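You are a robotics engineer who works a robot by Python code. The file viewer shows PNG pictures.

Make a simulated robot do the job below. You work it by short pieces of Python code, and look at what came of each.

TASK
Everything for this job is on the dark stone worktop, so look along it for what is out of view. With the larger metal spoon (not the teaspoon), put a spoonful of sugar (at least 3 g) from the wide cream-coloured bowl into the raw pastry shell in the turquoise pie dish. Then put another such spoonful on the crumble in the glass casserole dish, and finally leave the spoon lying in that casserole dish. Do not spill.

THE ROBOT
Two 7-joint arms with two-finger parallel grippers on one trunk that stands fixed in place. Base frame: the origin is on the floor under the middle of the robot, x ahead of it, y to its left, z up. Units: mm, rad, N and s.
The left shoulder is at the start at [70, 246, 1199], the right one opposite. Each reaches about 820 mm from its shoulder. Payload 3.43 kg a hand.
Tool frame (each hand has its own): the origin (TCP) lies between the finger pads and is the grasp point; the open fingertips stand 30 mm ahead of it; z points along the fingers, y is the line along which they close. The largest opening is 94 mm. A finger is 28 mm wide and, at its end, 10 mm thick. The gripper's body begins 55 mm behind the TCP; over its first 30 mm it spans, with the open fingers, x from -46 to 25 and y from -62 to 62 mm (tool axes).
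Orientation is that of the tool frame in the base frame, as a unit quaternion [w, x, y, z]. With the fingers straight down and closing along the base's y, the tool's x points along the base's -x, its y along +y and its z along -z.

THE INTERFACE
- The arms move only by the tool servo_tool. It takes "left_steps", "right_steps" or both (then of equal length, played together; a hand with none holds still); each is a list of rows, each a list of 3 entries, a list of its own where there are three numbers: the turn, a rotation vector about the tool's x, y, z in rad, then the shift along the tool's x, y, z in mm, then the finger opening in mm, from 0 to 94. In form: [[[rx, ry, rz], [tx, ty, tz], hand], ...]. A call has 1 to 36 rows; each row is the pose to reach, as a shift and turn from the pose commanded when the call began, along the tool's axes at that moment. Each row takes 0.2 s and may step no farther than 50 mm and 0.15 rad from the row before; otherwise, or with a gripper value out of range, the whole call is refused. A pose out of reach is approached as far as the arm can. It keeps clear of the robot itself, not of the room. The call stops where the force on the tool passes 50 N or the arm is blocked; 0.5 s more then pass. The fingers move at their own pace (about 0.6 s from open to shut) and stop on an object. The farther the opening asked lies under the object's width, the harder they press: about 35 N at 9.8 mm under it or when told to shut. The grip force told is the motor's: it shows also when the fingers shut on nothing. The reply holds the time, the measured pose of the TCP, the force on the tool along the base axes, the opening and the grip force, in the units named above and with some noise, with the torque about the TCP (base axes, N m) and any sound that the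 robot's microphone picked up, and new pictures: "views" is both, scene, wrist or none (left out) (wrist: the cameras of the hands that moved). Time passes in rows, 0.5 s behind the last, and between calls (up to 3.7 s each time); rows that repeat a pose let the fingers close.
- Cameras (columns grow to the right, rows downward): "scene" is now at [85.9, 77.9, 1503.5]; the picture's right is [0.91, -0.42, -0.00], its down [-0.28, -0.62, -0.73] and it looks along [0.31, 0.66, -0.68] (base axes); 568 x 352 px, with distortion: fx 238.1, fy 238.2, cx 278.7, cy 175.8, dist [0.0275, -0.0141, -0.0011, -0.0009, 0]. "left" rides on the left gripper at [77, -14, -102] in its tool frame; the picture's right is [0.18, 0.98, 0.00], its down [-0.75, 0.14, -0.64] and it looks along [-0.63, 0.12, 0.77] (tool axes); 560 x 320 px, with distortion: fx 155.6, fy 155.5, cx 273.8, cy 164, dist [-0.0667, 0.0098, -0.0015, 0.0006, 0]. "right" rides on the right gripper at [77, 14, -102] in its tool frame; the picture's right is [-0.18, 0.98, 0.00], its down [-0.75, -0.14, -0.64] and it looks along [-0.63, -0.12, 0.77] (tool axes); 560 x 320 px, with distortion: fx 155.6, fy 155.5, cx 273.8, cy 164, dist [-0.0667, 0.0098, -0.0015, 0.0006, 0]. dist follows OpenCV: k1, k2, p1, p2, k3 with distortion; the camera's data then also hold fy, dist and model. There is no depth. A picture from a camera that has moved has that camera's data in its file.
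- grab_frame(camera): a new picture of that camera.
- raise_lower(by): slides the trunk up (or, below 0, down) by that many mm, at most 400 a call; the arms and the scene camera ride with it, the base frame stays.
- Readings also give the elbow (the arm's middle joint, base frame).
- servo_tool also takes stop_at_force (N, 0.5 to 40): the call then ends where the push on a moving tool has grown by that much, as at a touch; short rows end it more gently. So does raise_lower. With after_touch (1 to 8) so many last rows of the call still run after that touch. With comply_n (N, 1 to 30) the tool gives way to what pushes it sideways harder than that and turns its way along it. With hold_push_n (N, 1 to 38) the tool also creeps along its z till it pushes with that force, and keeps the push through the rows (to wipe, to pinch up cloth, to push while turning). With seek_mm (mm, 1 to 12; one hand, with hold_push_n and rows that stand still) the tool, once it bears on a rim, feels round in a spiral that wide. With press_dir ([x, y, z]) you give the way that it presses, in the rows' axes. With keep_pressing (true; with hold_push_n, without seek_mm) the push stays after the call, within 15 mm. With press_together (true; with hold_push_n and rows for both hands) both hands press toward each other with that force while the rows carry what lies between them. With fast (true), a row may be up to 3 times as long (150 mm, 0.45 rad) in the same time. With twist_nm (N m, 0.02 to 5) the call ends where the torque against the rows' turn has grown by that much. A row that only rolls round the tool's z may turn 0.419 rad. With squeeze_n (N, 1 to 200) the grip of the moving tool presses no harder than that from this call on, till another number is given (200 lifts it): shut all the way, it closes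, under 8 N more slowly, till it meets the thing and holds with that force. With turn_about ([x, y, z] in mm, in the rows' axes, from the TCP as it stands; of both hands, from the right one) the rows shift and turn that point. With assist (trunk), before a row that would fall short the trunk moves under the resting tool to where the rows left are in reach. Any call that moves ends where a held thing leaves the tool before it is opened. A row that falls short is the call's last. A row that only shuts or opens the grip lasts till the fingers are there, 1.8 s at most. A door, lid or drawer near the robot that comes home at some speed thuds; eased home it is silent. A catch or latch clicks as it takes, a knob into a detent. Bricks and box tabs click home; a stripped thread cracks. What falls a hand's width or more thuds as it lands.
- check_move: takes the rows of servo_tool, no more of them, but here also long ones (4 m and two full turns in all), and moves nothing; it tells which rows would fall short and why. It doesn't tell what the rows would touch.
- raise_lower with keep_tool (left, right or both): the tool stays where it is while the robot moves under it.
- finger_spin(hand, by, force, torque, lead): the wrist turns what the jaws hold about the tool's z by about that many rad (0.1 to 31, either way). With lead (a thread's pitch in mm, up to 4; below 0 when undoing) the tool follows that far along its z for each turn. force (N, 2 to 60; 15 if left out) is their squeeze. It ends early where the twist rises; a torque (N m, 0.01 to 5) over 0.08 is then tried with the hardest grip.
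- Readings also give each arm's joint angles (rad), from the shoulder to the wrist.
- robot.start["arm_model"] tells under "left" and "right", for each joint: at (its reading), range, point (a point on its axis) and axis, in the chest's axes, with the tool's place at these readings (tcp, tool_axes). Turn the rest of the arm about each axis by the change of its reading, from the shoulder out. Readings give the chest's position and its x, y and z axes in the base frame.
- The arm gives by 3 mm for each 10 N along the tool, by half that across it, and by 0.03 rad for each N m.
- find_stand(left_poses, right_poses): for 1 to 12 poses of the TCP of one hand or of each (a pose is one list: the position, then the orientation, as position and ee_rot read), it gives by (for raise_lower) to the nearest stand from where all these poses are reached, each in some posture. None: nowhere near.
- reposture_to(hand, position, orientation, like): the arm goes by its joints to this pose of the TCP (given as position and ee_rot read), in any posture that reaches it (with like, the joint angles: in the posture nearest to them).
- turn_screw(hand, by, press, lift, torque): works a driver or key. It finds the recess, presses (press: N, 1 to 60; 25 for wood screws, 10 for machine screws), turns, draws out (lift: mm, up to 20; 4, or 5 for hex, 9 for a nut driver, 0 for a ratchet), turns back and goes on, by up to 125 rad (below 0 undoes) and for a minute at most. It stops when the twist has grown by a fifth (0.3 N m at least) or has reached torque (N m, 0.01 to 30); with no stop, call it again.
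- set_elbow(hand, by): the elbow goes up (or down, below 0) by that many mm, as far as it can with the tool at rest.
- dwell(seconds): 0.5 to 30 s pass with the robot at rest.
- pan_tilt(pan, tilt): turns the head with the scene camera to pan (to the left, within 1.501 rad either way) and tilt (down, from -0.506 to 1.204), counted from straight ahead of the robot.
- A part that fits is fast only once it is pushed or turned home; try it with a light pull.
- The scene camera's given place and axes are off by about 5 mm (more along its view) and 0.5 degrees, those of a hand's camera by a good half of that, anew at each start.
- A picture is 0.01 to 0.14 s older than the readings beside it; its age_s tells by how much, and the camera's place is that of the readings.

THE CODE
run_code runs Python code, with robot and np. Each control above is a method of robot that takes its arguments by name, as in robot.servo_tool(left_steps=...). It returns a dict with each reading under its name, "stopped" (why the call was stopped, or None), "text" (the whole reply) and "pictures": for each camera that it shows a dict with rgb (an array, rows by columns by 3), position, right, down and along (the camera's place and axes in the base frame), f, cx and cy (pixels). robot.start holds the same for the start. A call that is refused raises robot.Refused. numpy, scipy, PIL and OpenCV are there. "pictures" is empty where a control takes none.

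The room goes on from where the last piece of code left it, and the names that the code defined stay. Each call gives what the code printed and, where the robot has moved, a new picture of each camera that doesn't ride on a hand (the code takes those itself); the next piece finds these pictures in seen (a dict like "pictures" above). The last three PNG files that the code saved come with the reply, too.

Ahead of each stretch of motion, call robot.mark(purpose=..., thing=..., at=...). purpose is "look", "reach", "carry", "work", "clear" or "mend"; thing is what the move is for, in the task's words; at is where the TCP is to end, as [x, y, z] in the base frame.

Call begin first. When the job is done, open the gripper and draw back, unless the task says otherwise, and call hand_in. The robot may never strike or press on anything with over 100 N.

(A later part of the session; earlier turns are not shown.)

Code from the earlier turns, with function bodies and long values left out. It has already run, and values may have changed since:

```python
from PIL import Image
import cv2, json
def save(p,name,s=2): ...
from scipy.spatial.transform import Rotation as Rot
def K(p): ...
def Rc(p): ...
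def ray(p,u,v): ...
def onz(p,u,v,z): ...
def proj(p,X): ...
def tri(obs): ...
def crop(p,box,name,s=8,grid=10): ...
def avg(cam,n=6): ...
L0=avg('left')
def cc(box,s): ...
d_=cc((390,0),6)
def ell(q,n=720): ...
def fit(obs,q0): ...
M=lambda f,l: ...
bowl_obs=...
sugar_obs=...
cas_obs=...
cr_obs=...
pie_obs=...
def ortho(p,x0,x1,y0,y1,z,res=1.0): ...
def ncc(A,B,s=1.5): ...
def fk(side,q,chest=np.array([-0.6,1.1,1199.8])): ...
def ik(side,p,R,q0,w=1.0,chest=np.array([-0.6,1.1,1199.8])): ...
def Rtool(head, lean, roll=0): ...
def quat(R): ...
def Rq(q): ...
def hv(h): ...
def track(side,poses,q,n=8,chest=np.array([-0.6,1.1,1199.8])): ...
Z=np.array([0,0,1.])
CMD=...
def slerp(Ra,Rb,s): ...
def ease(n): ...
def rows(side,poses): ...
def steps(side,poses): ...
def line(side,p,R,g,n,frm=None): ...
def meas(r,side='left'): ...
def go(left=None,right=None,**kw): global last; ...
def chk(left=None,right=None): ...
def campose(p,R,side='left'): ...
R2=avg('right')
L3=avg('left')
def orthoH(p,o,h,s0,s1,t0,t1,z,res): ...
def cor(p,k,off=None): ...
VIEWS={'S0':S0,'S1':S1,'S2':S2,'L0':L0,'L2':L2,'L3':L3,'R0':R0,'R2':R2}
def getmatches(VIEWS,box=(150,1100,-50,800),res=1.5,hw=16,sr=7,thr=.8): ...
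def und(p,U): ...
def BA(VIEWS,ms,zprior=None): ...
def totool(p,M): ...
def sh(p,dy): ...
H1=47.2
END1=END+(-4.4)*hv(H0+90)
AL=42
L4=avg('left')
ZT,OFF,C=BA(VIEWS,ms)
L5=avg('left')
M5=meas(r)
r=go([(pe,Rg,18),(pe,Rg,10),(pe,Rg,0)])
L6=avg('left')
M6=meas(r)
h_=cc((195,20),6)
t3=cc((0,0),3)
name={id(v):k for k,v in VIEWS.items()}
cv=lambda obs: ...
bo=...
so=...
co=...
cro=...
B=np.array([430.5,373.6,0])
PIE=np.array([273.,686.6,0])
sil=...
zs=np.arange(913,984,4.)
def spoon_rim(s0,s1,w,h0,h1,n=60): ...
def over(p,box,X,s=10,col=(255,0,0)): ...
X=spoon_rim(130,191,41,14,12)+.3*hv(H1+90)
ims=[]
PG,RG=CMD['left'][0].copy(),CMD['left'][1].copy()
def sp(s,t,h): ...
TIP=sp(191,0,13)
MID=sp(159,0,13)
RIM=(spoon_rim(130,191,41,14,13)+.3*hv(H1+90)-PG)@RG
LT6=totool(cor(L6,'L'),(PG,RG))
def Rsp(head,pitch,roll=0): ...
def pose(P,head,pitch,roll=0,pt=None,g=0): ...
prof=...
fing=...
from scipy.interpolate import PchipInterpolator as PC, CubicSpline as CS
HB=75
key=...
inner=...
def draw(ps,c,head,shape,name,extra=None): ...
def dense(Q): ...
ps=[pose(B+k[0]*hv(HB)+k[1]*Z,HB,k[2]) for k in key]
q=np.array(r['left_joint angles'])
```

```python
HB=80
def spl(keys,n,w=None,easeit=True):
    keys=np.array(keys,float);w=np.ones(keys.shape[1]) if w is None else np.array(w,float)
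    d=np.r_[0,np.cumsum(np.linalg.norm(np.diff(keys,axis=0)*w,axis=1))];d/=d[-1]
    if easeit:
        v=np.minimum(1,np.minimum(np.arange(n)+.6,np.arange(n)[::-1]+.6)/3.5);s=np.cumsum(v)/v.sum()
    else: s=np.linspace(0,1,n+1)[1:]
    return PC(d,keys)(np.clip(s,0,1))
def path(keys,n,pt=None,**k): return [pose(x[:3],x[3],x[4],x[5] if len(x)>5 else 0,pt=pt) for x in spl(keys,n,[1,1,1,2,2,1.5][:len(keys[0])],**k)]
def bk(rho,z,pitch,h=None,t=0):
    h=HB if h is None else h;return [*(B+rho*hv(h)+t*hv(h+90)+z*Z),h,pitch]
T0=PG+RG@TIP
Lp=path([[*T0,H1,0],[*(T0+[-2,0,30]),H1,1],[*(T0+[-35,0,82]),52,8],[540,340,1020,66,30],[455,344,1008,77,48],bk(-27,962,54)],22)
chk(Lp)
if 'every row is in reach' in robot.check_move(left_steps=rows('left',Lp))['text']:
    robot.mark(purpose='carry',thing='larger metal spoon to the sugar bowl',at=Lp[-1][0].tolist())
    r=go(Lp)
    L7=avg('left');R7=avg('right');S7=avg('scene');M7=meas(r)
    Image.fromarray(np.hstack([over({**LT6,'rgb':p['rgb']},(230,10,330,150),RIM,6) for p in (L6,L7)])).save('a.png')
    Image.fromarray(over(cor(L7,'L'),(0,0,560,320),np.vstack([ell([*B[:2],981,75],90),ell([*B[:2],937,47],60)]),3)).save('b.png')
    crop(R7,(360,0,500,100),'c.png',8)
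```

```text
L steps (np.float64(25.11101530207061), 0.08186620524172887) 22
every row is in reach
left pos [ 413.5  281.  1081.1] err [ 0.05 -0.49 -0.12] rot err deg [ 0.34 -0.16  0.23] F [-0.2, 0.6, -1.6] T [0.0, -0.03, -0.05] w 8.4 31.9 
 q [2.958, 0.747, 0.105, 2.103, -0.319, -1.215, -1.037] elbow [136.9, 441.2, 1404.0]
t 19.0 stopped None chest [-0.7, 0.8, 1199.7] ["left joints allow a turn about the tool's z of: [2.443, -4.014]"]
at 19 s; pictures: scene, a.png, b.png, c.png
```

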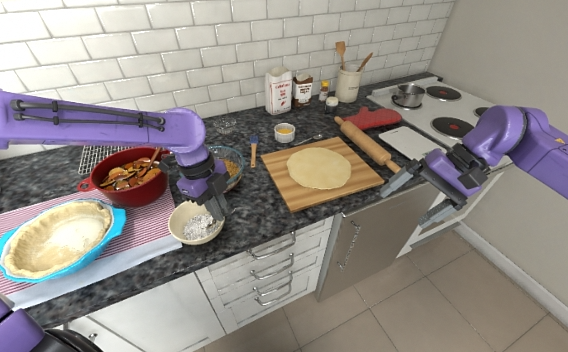

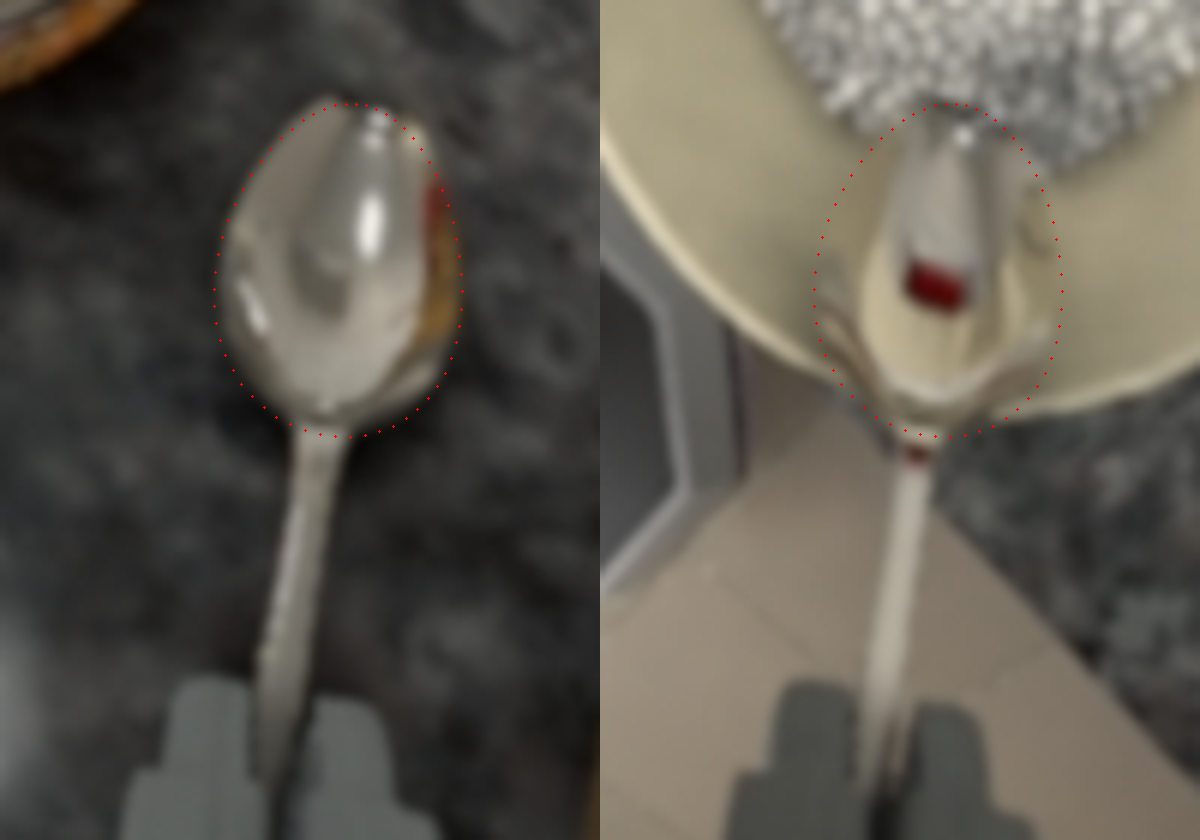

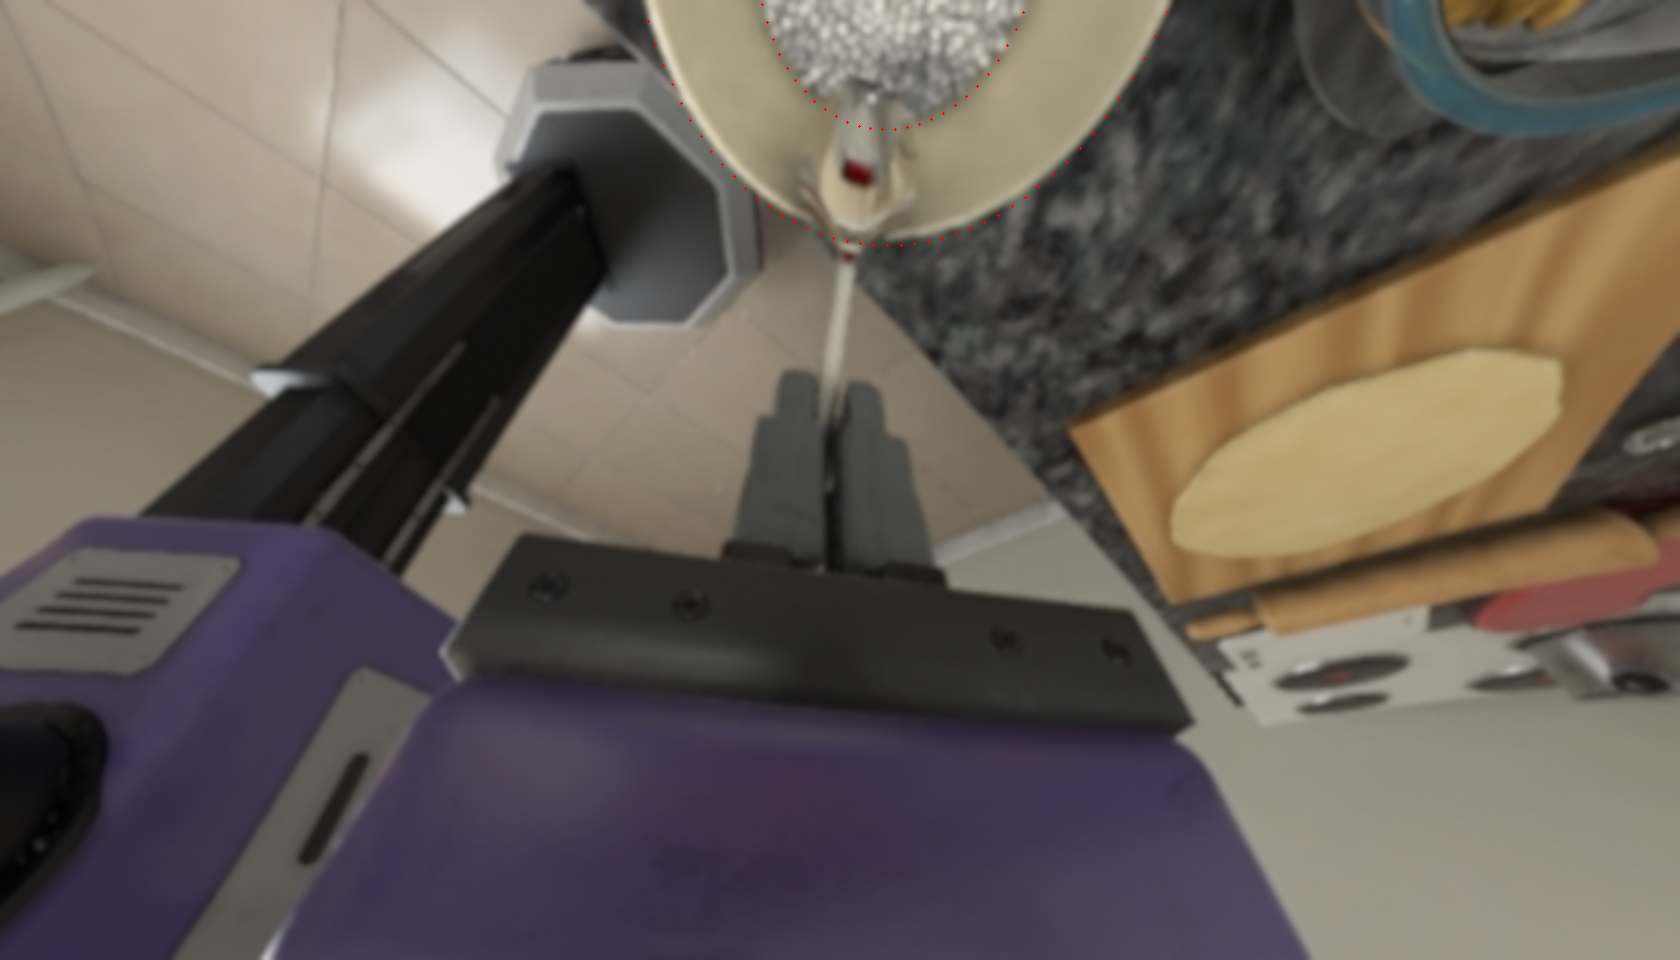

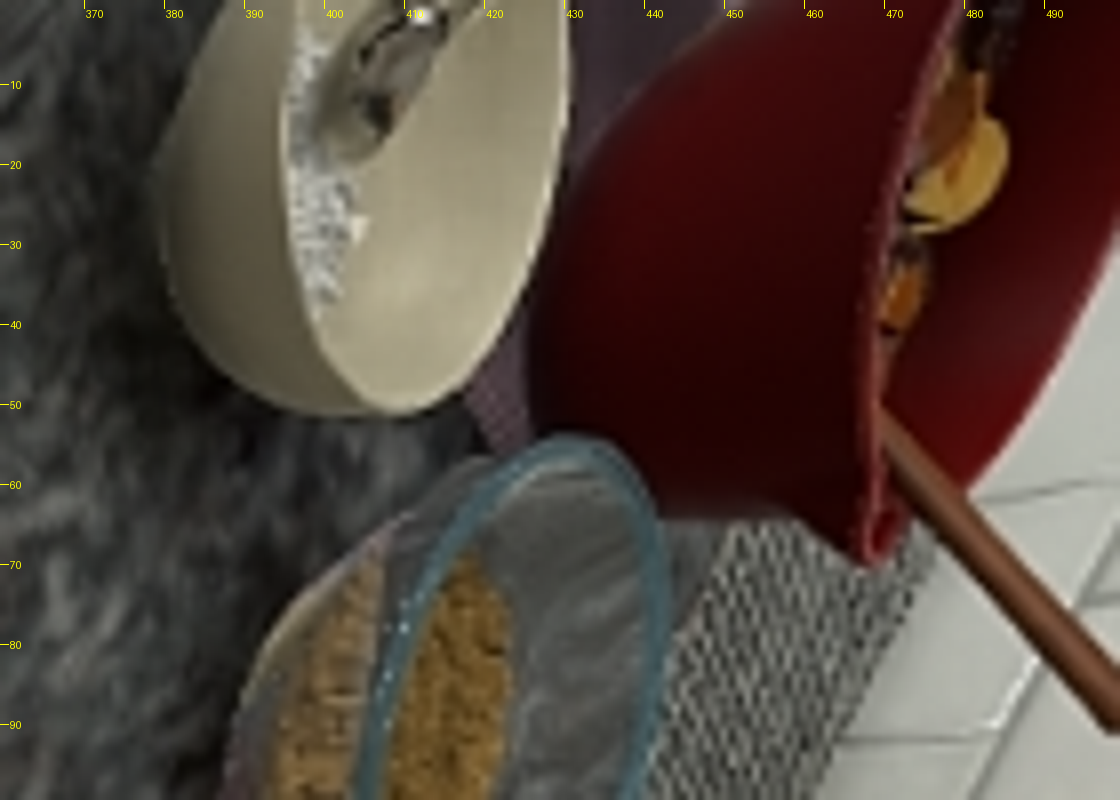

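```python
def world(Q,M=None):
    M=M or CMD['left'];return np.atleast_2d(Q)@M[1].T+M[0]
print(totool(cor(L7,'L'),CMD['left'])['position'])
X=world(np.vstack([RIM[::2],prof]))
Image.fromarray(np.hstack([over(cor(R7,'R'),(375,0,435,70),X,10),over(cor(S7,'S'),(165,180,235,250),X,10)])).save('a.png')
Image.fromarray(over(cor(S7,'S'),(0,150,180,300),np.vstack([ell([*PIE[:2],965.5,121],90),ell([*PIE[:2],928,85],60),PIE+928*Z]),7)).save('b.png')
key=np.array([(-27,962,54),(-26,945,55),(-22,930,54),(-12,924,50),(0,922.5,44.5),(14,924,39),(28,928.5,34.5),(40,935,31),(49,943.5,27),(56,954.5,21),(59,970,13.5),(57,988,6),(52,1008,0)],float)
Sc=path([bk(*k) for k in key],34)
for (p,R,g) in Sc[::2]:
    out=[]
    for Q in(prof,fing):
        W=dense(Q)@R.T+p-B;out.append(np.hypot(W@hv(HB)+73.5,W[:,2]-980).min()-1.5)
    W=np.vstack([dense(prof[:8]),RIM])@R.T+p-B;W=np.c_[np.hypot(W[:,0],W[:,1]),W[:,2]]
    out.append(np.linalg.norm(W[:,None]-dense(inner[:10])[None],axis=2).min())
    print(np.round(out,1),end=' ')
chk(Sc)
```

```text
[  75.31  -15.02 -103.4 ]
[12.9 68.5 12.6] [10.1 60.6 10. ] [10.  46.3  8.4] [12.  33.3  4.6] [10.8 23.8  3.4] [ 9.3 17.1  3.2] [ 8.6 12.3  3.5] [9.5 8.8 3.6] [12.1  6.9  3.9] [14.5  6.3  4.4] [14.8  7.1  5.3] [13.3  6.9  7.7] [12.2  6.6  9.5] [11.8  5.6 12.5] [13.   5.7 16.7] [16.4  8.4 25.7] [19.5 11.3 32.5] L steps (np.float64(7.610473606708108), 0.04269509791060864) 34
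every row is in reach
at 19 s; pictures: scene, a.png, b.png
```

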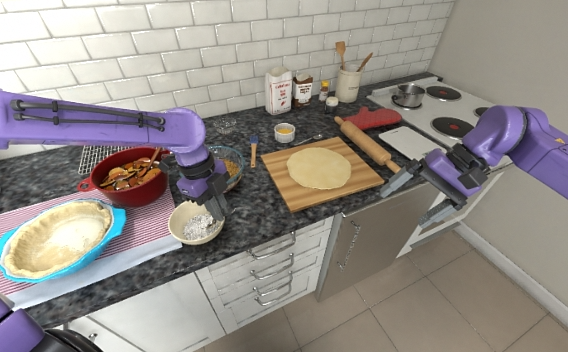

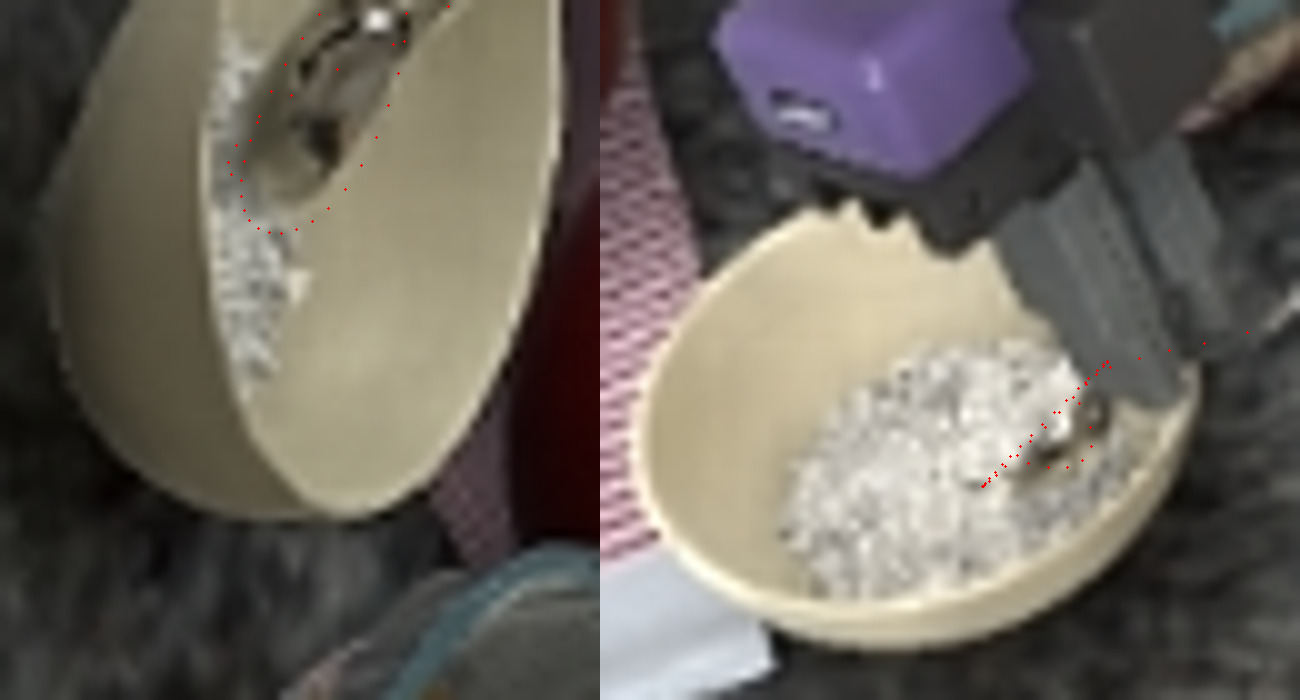

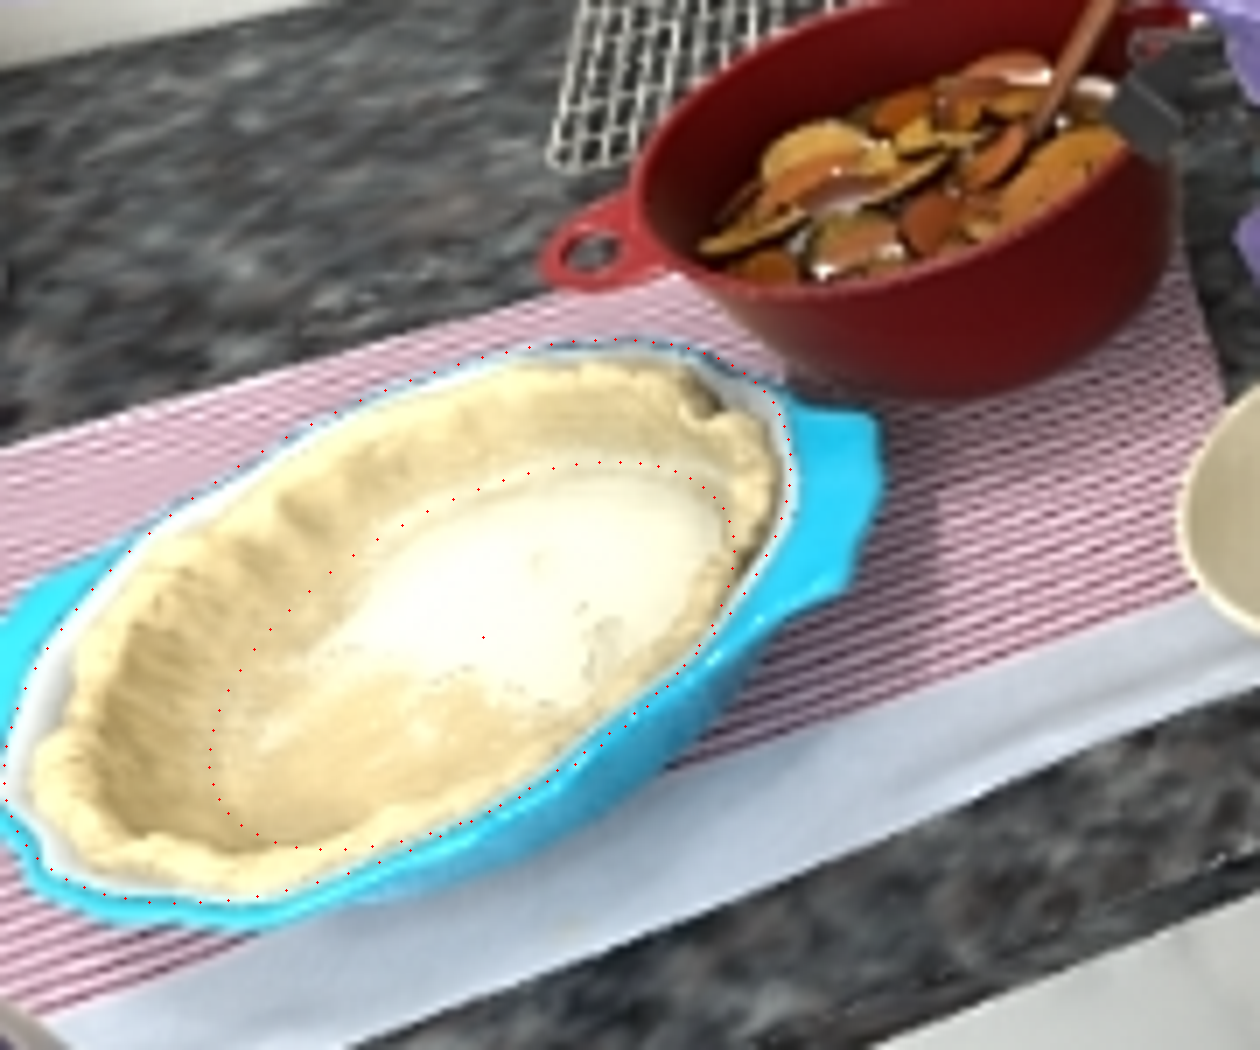

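```python
Sc=path([bk(*k,t=(0 if i==0 else -1.5)) for i,k in enumerate(key)],34)
robot.mark(purpose='work',thing='scoop sugar from the cream-coloured bowl',at=Sc[-1][0].tolist())
r=go(Sc,stop_at_force=4)
L8=avg('left');R8=avg('right');S8=avg('scene');M8=meas(r)
Image.fromarray(np.hstack([over({**LT6,'rgb':p['rgb']},(240,5,330,130),RIM,8) for p in (L6,L8)])).save('a.png')
Image.fromarray(over(cor(L8,'L'),(0,0,560,320),np.vstack([ell([*B[:2],981,75],90),ell([*B[:2],937,47],60)]),3)).save('b.png')
crop(R8,(360,0,500,100),'c.png',8)
```

```text
left pos [ 416.4  290.4 1023.2] err [-0.27 -0.71 -0.94] rot err deg [ 0.08 -0.15 -0.05] F [-0.8, 0.8, -0.3] T [-0.03, 0.01, 0.01] w 8.6 31.9 
 q [2.712, -0.161, 0.202, 2.208, -0.735, -0.979, -0.41] elbow [218.3, 194.3, 1448.0]
t 26.7 stopped None chest [-0.6, 1.1, 1199.9] ["left joints allow a turn about the tool's z of: [3.665, -0.524]"]
at 27 s; pictures: scene, a.png, b.png, c.png
```

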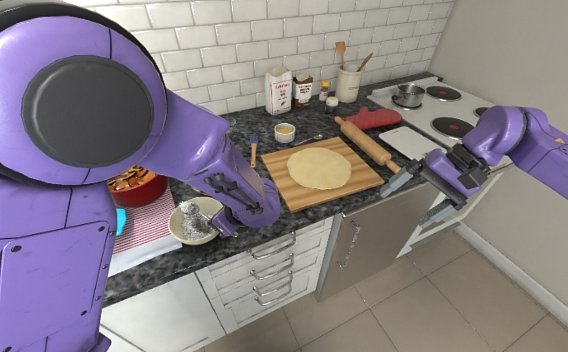

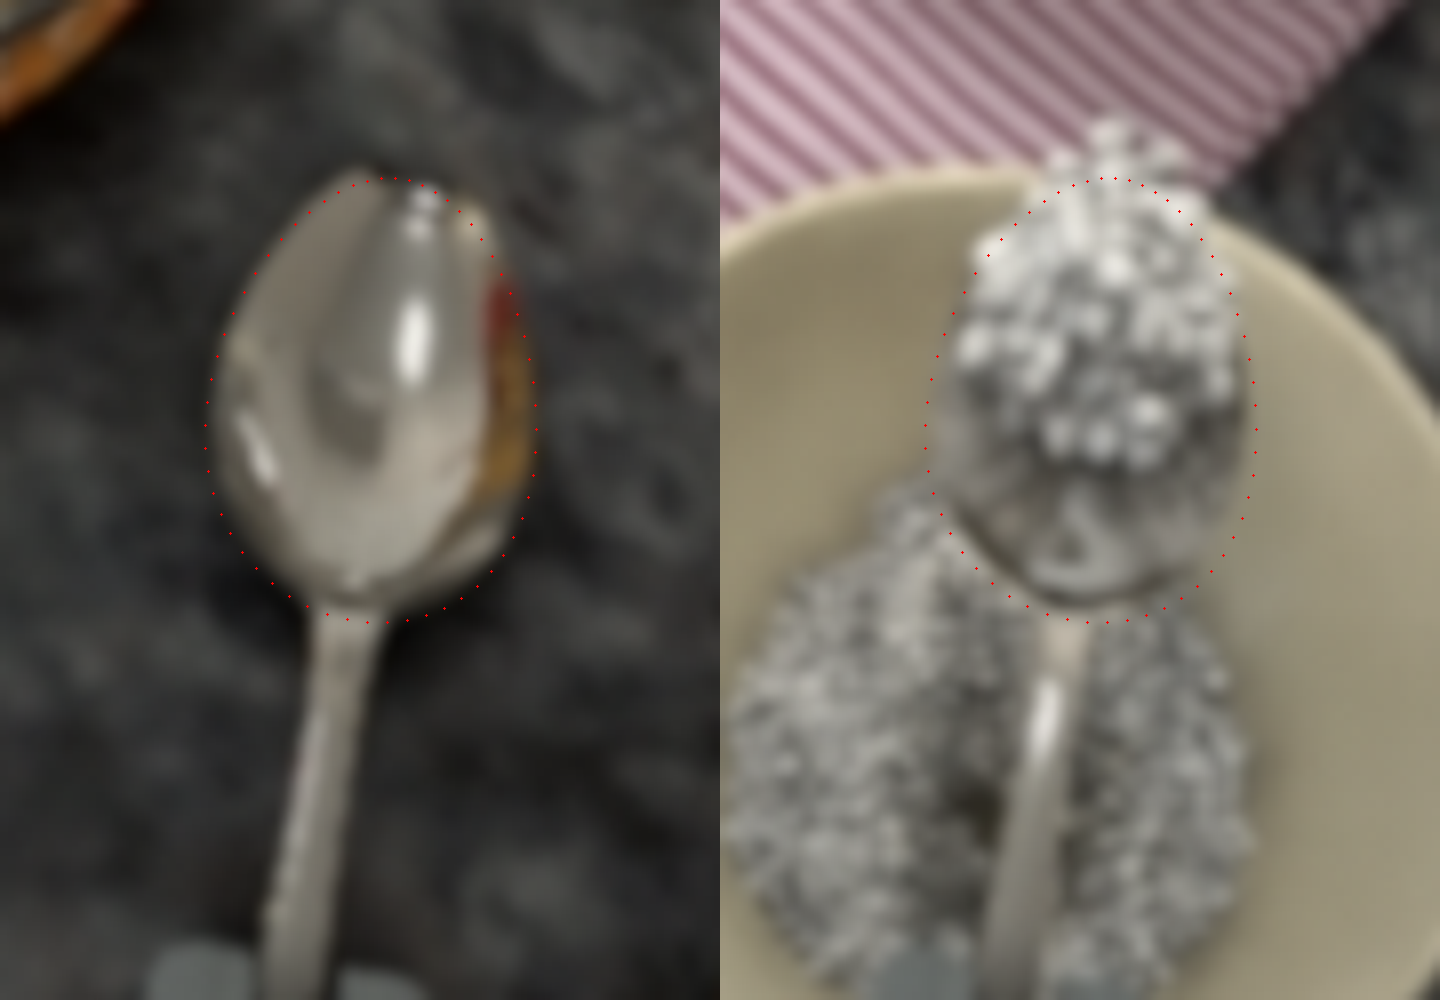

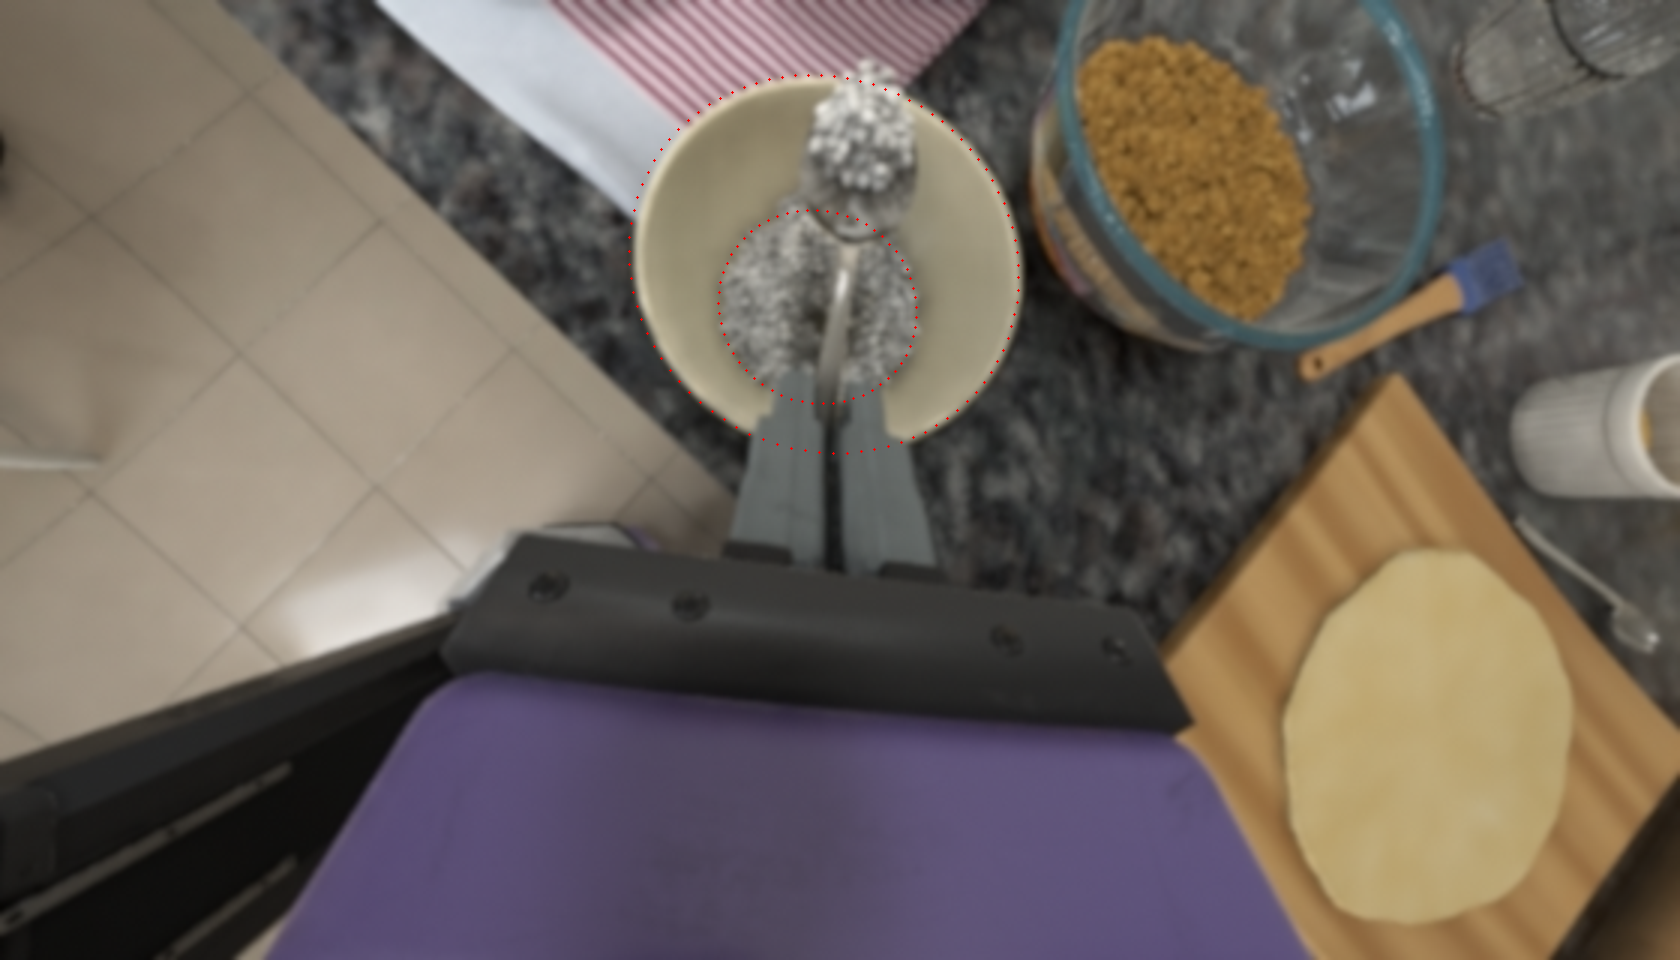

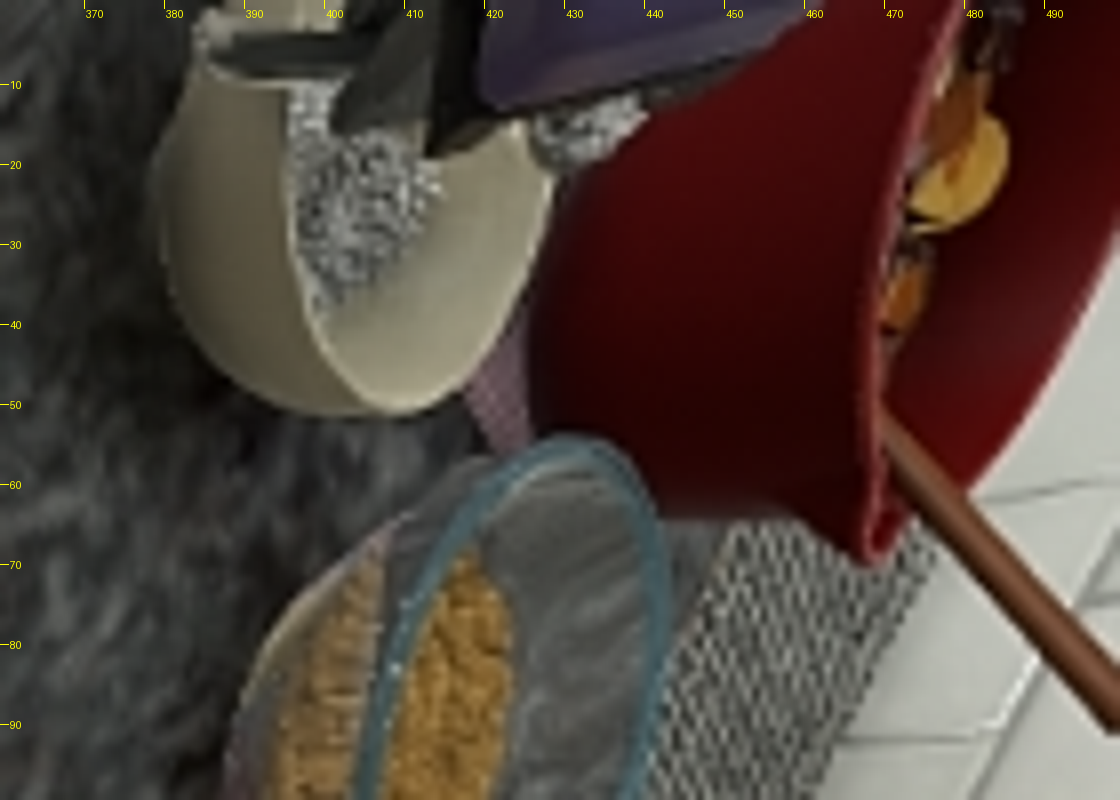

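```python
X=world(RIM[::2])
Image.fromarray(np.hstack([over(cor(R8,'R'),(415,0,450,35),X,20),over(cor(S8,'S'),(175,192,210,227),X,20)])).save('a.png')
HP=100
def pk(rho,z,pitch,h=None):
    h=HP if h is None else h;return [*(PIE+rho*hv(h)+z*Z),h,pitch]
T=world(TIP)[0]
def path2(keys,n,pt=None):
    keys=np.array(keys,float);w=np.array([1,1,1,2,2,1.5][:keys.shape[1]])
    d=np.r_[0,np.cumsum(np.linalg.norm(np.diff(keys,axis=0)*w,axis=1))];d/=d[-1]
    return [pose(x[:3],x[3],x[4],x[5] if len(x)>5 else 0,pt=pt) for x in PC(d,keys)(np.clip(ease(n),0,1))]
Cy=path2([[*T,HB,0],[*(T+[-4,6,18]),HB+1,-5],[385,510,1030,86,-6],[320,615,1026,94,-6],pk(15,1004,0)],32)
chk(Cy)
Pr=path2([pk(15,1004,0),pk(15,975,13),pk(13,952,30),pk(8,945,50),pk(-5,946,76)],28)
chk(Cy[1::2]+Pr[1::2])
print('mixer',onz(cor(L0,'L'),510,120,925))
```

```text
L steps (np.float64(16.288131207472578), 0.027592154861672036) 32
every row is in reach
L steps (np.float64(32.211906353472166), 0.16705260044431042) 30
every row is in reach
mixer [ 325.25 1076.17  925.  ]
at 27 s; pictures: scene, a.png
```

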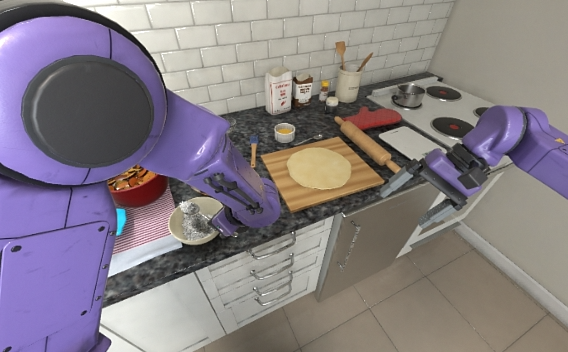

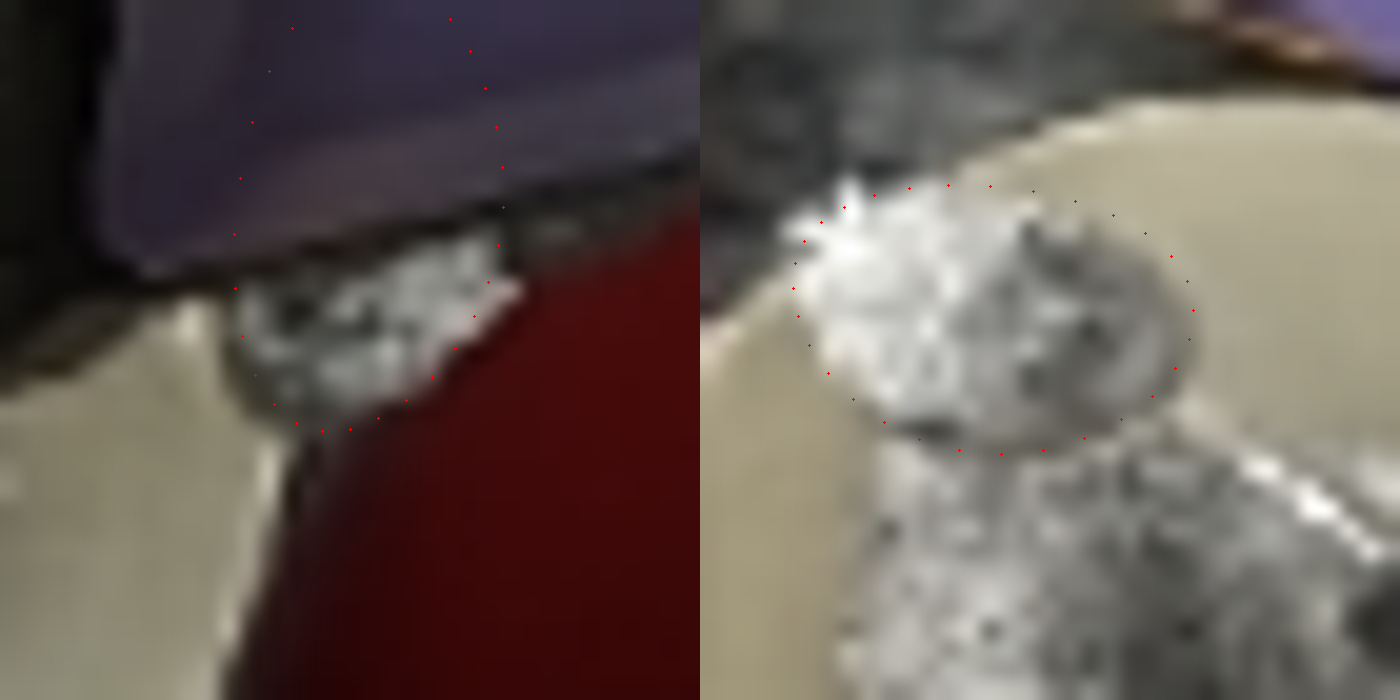

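```python
import time
L8b=avg('left',24)
def deblur(p,sig=1.15,k=.004):
    im=np.asarray(p['rgb'],float);H,W=im.shape[:2];fy=np.fft.fftfreq(H)[:,None];fx=np.fft.fftfreq(W)[None]
    G=np.exp(-2*np.pi**2*sig**2*(fx**2+fy**2));F=G/(G*G+k)*(1+k)
    q=dict(p);q['rgb']=np.clip(np.real(np.fft.ifft2(np.fft.fft2(im,axes=(0,1))*F[...,None],axes=(0,1))),0,255).astype(np.uint8);return q
D8=cor(deblur(L8b),'L')
T=world(TIP)[0]
A=orthoH(D8,T,HB,-70,20,-30,30,1006,.1).copy();A2=orthoH(D8,B,HB,-67.5,67.5,-55,55,936,.15).copy()
for s in range(0,900,100):cv2.line(A,(s,0),(s,15),(255,0,0))
Image.fromarray(np.vstack([A,A2[:,:900]])).save('a.png')
Image.fromarray(np.hstack([orthoH(C['R0'],B,HB,-50,50,-50,50,937,.15),orthoH(deblur(C['L4']),B,HB,-50,50,-50,50,937,.15)])).save('b.png')
```

```text
at 27 s; pictures: a.png, b.png
```

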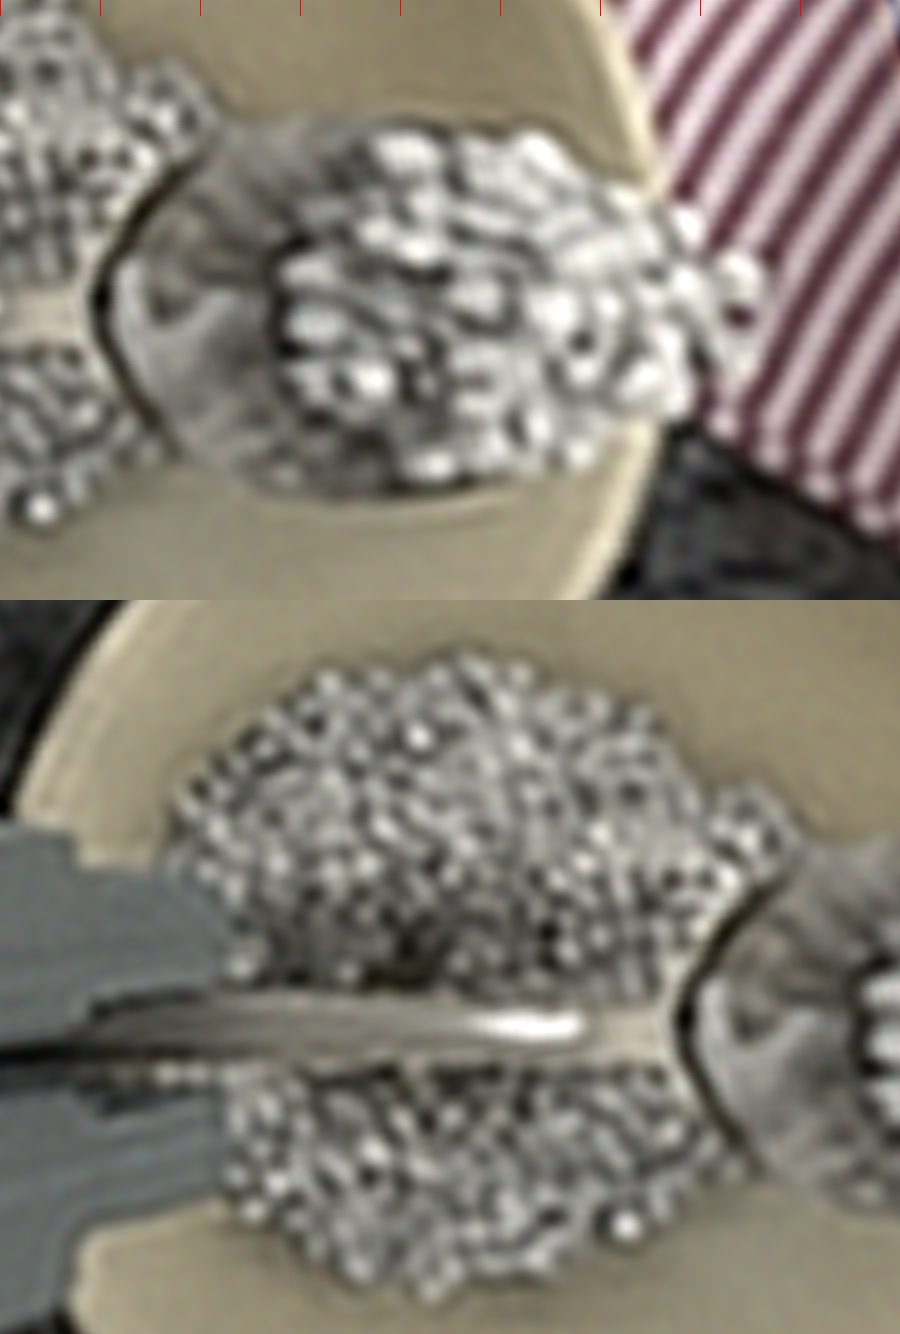

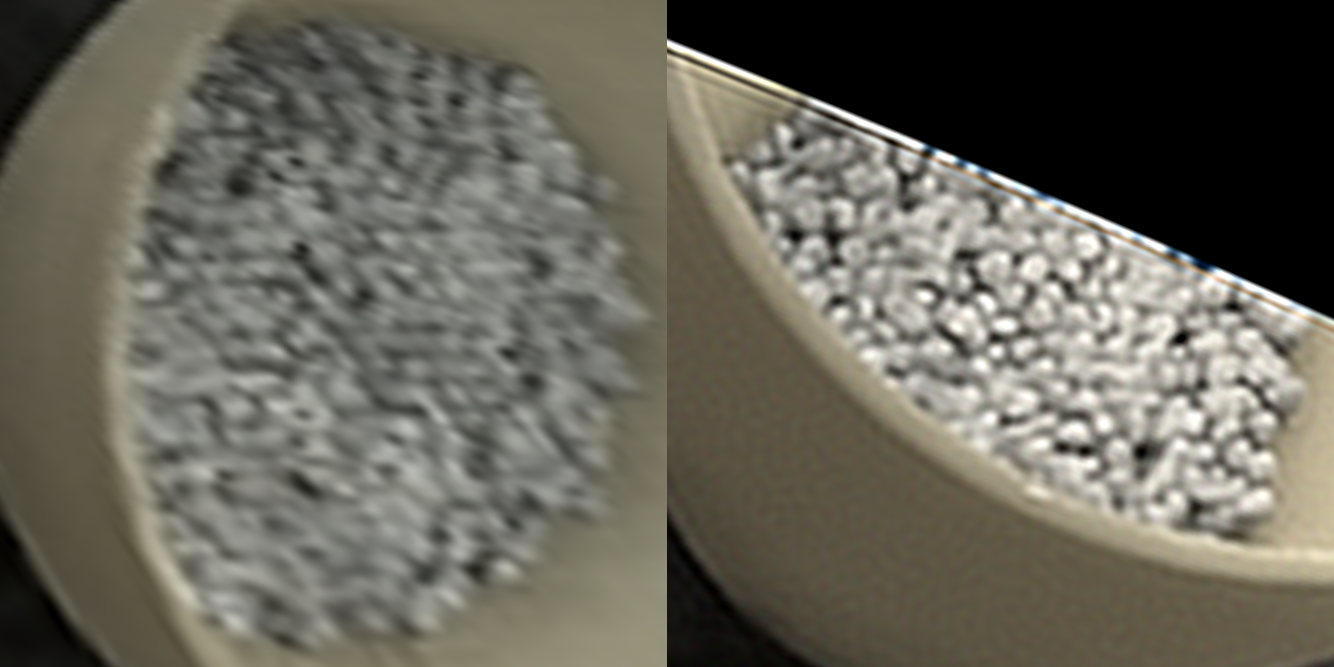

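```python
from scipy.spatial import cKDTree
from scipy import ndimage as ndi
# spoon shell (frame: tip at origin, x forward, z up), mid-surface point cloud
def spoon_cloud(depth=11.5):
    pts=[]
    for u in np.linspace(-1,1,200):
        w=41/2*np.sqrt(max(0,1-u*u))*(1-.17*u)/1.014
        for v in np.linspace(-1,1,max(3,int(w*7))):
            rr=u*u+v*v*(1-u*u);pts.append((-30.5+30.5*u,v*w,.5*(1-u)-.6-depth*(1-rr)**.9*(1-.2*u)))
    for s in np.arange(-61,-100,-.4):
        for y in np.arange(-3.5,3.6,.5):pts.append((s,y,min(3,.5+(-61-s)*.25)))
    return np.array(pts)
SPC=spoon_cloud();g0=np.array([-104,-26,-18.]);gs=.5
GX=np.stack(np.meshgrid(*[np.arange(a,b,gs) for a,b in zip(g0,(6,26,9))],indexing='ij'),-1)
SDF=cKDTree(SPC).query(GX.reshape(-1,3),distance_upper_bound=6)[0].reshape(GX.shape[:3]);SDF=np.minimum(SDF,6)
SG=np.stack(np.gradient(SDF,gs),-1);SG/=np.linalg.norm(SG,axis=-1,keepdims=True)+1e-9
def bowl_sdf(floor=919):
    pr=inner[:10].copy();pr[:,1]=np.maximum(pr[:,1],floor);d=np.r_[0,np.cumsum(np.linalg.norm(np.diff(pr,axis=0),axis=1))]
    P=CS(d,pr)(np.linspace(0,d[-1],2000));T=np.gradient(P,axis=0);N=np.c_[-T[:,1],T[:,0]];N/=np.linalg.norm(N,axis=1)[:,None]
    G=np.stack(np.meshgrid(np.arange(0,90,.25),np.arange(905,1100,.25),indexing='ij'),-1);i=cKDTree(P).query(G.reshape(-1,2))[1].reshape(G.shape[:2]);return P[i],N[i]
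BP,BN=bowl_sdf()
RS=np.c_[RG.T@hv(H1),RG.T@hv(H1+90),RG.T@Z]
def sframe(ps): return [(p+R@TIP-B,R@RS) for p,R,*_ in ps]
def dem(x,rad,frames,tseg=.1,mu=.45,muw=.5,dt=2.5e-4):
    x=x.copy();n=len(x);v=np.zeros_like(x);kn=3e6;cn=500;keys=np.zeros(0,int);tt=np.zeros((0,3));tb=np.zeros((n,3));ts=np.zeros((n,3));ns=int(tseg/dt)
    dot=lambda a,b:np.einsum('ij,ij->i',a,b)
    def con(ov,N,vr,t,mu):
        vn=dot(vr,N);fn=np.where(ov>0,np.maximum(kn*ov-cn*vn,0),0);vt=vr-vn[:,None]*N
        t+=vt*dt;t-=dot(t,N)[:,None]*N;ft=-kn*.6*t-cn*.5*vt;m=np.sqrt(dot(ft,ft))+1e-9;sc=np.minimum(1,mu*fn/m)[:,None];t*=sc
        return fn[:,None]*N+ft*sc
    for (pa,Ra),(pb,Rb) in zip(frames,frames[1:]):
        w=Rot.from_matrix(Rb@Ra.T).as_rotvec();Rs_=Rot.from_rotvec(np.linspace(0,1,ns)[:,None]*w).as_matrix()@Ra;vs=(pb-pa)/tseg;w=w/tseg
        for k in range(ns):
            if k%12==0:
                pr=cKDTree(x).query_pairs(2*rad.max()+.6,output_type='ndarray');I,J=pr.T;m=np.linalg.norm(x[I]-x[J],axis=1)<rad[I]+rad[J]+.6;nk=np.sort(I[m]*n+J[m]);I,J=nk//n,nk%n
                nt=np.zeros((len(nk),3))
                if len(keys):
                    ix=np.minimum(np.searchsorted(keys,nk),len(keys)-1);h=keys[ix]==nk;nt[h]=tt[ix[h]]
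                keys,tt=nk,nt;rs=rad[I]+rad[J]
            d=x.take(I,0)-x.take(J,0);L=np.sqrt(dot(d,d));f=con(rs-L,d/L[:,None],v.take(I,0)-v.take(J,0),tt,mu)
            F=np.stack([np.bincount(I,f[:,a],n)-np.bincount(J,f[:,a],n) for a in range(3)],1).astype(float);F[:,2]-=9810
            r_=np.hypot(x[:,0],x[:,1])+1e-9;a=np.clip((r_*4+.5).astype(int),0,359);b=np.clip(((x[:,2]-905)*4+.5).astype(int),0,779);P=BP[a,b];N2=BN[a,b]
            F+=con(np.where(x[:,2]<982,rad-((r_-P[:,0])*N2[:,0]+(x[:,2]-P[:,1])*N2[:,1]),-1),np.c_[N2[:,0]*x[:,0]/r_,N2[:,0]*x[:,1]/r_,N2[:,1]],v,tb,muw)
            p=pa+(pb-pa)*k/(ns-1);R=Rs_[k];l=(x-p)@R;gi=np.rint((l-g0)/gs).astype(int);ok=np.where((gi>=0).all(1)&(gi<SDF.shape).all(1))[0]
            if len(ok):
                g=tuple(gi[ok].T);Nn=SG[g];ds=SDF[g]+dot(Nn,l[ok]-GX[g]);t=ts[ok]
                F[ok]+=con(rad[ok]+.7-ds,Nn@R.T,v[ok]-vs-np.cross(w,x[ok]-p),t,muw);ts[ok]=t
            v+=F*dt;np.clip(v,-500,500,out=v);x+=v*dt
    return x
rng=np.random.default_rng(0)
G=np.stack(np.meshgrid(np.arange(-50,50,4.5),np.arange(-50,50,4.5),np.arange(922,960,4.5)),-1).reshape(-1,3)
G=G[(np.hypot(G[:,0],G[:,1])<47)&(G[:,2]>np.interp(np.hypot(G[:,0],G[:,1]),inner[:10,0],inner[:10,1])+3)];G=G[np.argsort(G[:,2]+rng.random(len(G)))][:1050]
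G[:,:2]+=rng.normal(0,.15,(len(G),2))+(((G[:,2]-922)/4.5)%2)[:,None]*1.5;rad=rng.uniform(1.85,2.15,len(G))
far=(np.array([0,0,1090.]),np.eye(3));t0=time.time()
X0=dem(G,rad,[far]*5,mu=.1,muw=.1)
print(time.time()-t0,len(X0),np.percentile(X0[:,2]+rad,[70,85,95,100]),np.percentile(np.hypot(X0[:,0],X0[:,1])+rad,[95,99]))
```

```text
1.0266554355621338 1050 [934.38 935.8  936.93 938.94] [43.48 45.61]
at 27 s; pictures: none, as the robot has not moved
```

```python
G=np.stack(np.meshgrid(np.arange(-50,50,4.5),np.arange(-50,50,4.5),np.arange(922,960,4.5)),-1).reshape(-1,3)
G=G[(np.hypot(G[:,0],G[:,1])<49)&(G[:,2]>np.interp(np.hypot(G[:,0],G[:,1]),inner[:10,0],inner[:10,1])+3)];G=G[np.argsort(G[:,2]+rng.random(len(G)))][:1200]
G[:,:2]+=rng.normal(0,.15,(len(G),2))+(((G[:,2]-922)/4.5)%2)[:,None]*1.5;rad=rng.uniform(1.85,2.15,len(G))
X0=dem(G,rad,[far]*5,mu=.1,muw=.1);print(np.percentile(X0[:,2]+rad,[70,85,95,100]),np.percentile(np.hypot(X0[:,0],X0[:,1])+rad,[95,99]))
gm=4/3*np.pi*8/.58*.85e-3
def render(x,P,box=(240,5,330,130),s=4):
    cam=dict(LT6);im=np.full(((box[3]-box[1])*s,(box[2]-box[0])*s,3),(150,140,100),np.uint8)
    Xt=(x+B-P[0])@P[1];U=proj(cam,Xt);dd=(Xt-cam['position'])@cam['along'];f=lambda U:((U-box[:2]+.5)*s).astype(np.int32)
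    on=x[:,2]>985
    for grp in(0,1):
        if grp: cv2.fillPoly(im,[f(proj(cam,RIM))],(90,90,90))
        for i in np.argsort(-dd):
            if on[i]==grp:
                c_=230 if grp else int(np.clip(100+(x[i,2]-920)*6,0,255));cv2.circle(im,tuple(int(a) for a in f(U[i])),int(rad[i]*150/dd[i]*s),(c_,)*3,-1);cv2.circle(im,tuple(int(a) for a in f(U[i])),int(rad[i]*150/dd[i]*s),(40,)*3,1)
    return im
F1=sframe([pose(bk(*key[0])[:3],HB,54)]+Sc)
RES={};ims=[over({**LT6,'rgb':D8['rgb']},(240,5,330,130),RIM,4)]
for mu,muw in[(.2,.3),(.35,.4),(.55,.6)]:
    t0=time.time();x=dem(X0,rad,F1,tseg=.08,mu=mu,muw=muw);RES[mu]=x;n_=(x[:,2]>985).sum();print(mu,n_,n_*gm,time.time()-t0);ims.append(render(x,Sc[-1]))
Image.fromarray(np.hstack(ims)).save('a.png')
```

```text
[935.21 936.87 937.97 940.46] [44.29 46.68]
0.2 110 5.402094953759001 9.116519451141357
0.35 124 6.089634311510146 8.766014575958252
0.55 175 8.59424197188932 8.483395099639893
at 27 s; pictures: a.png
```

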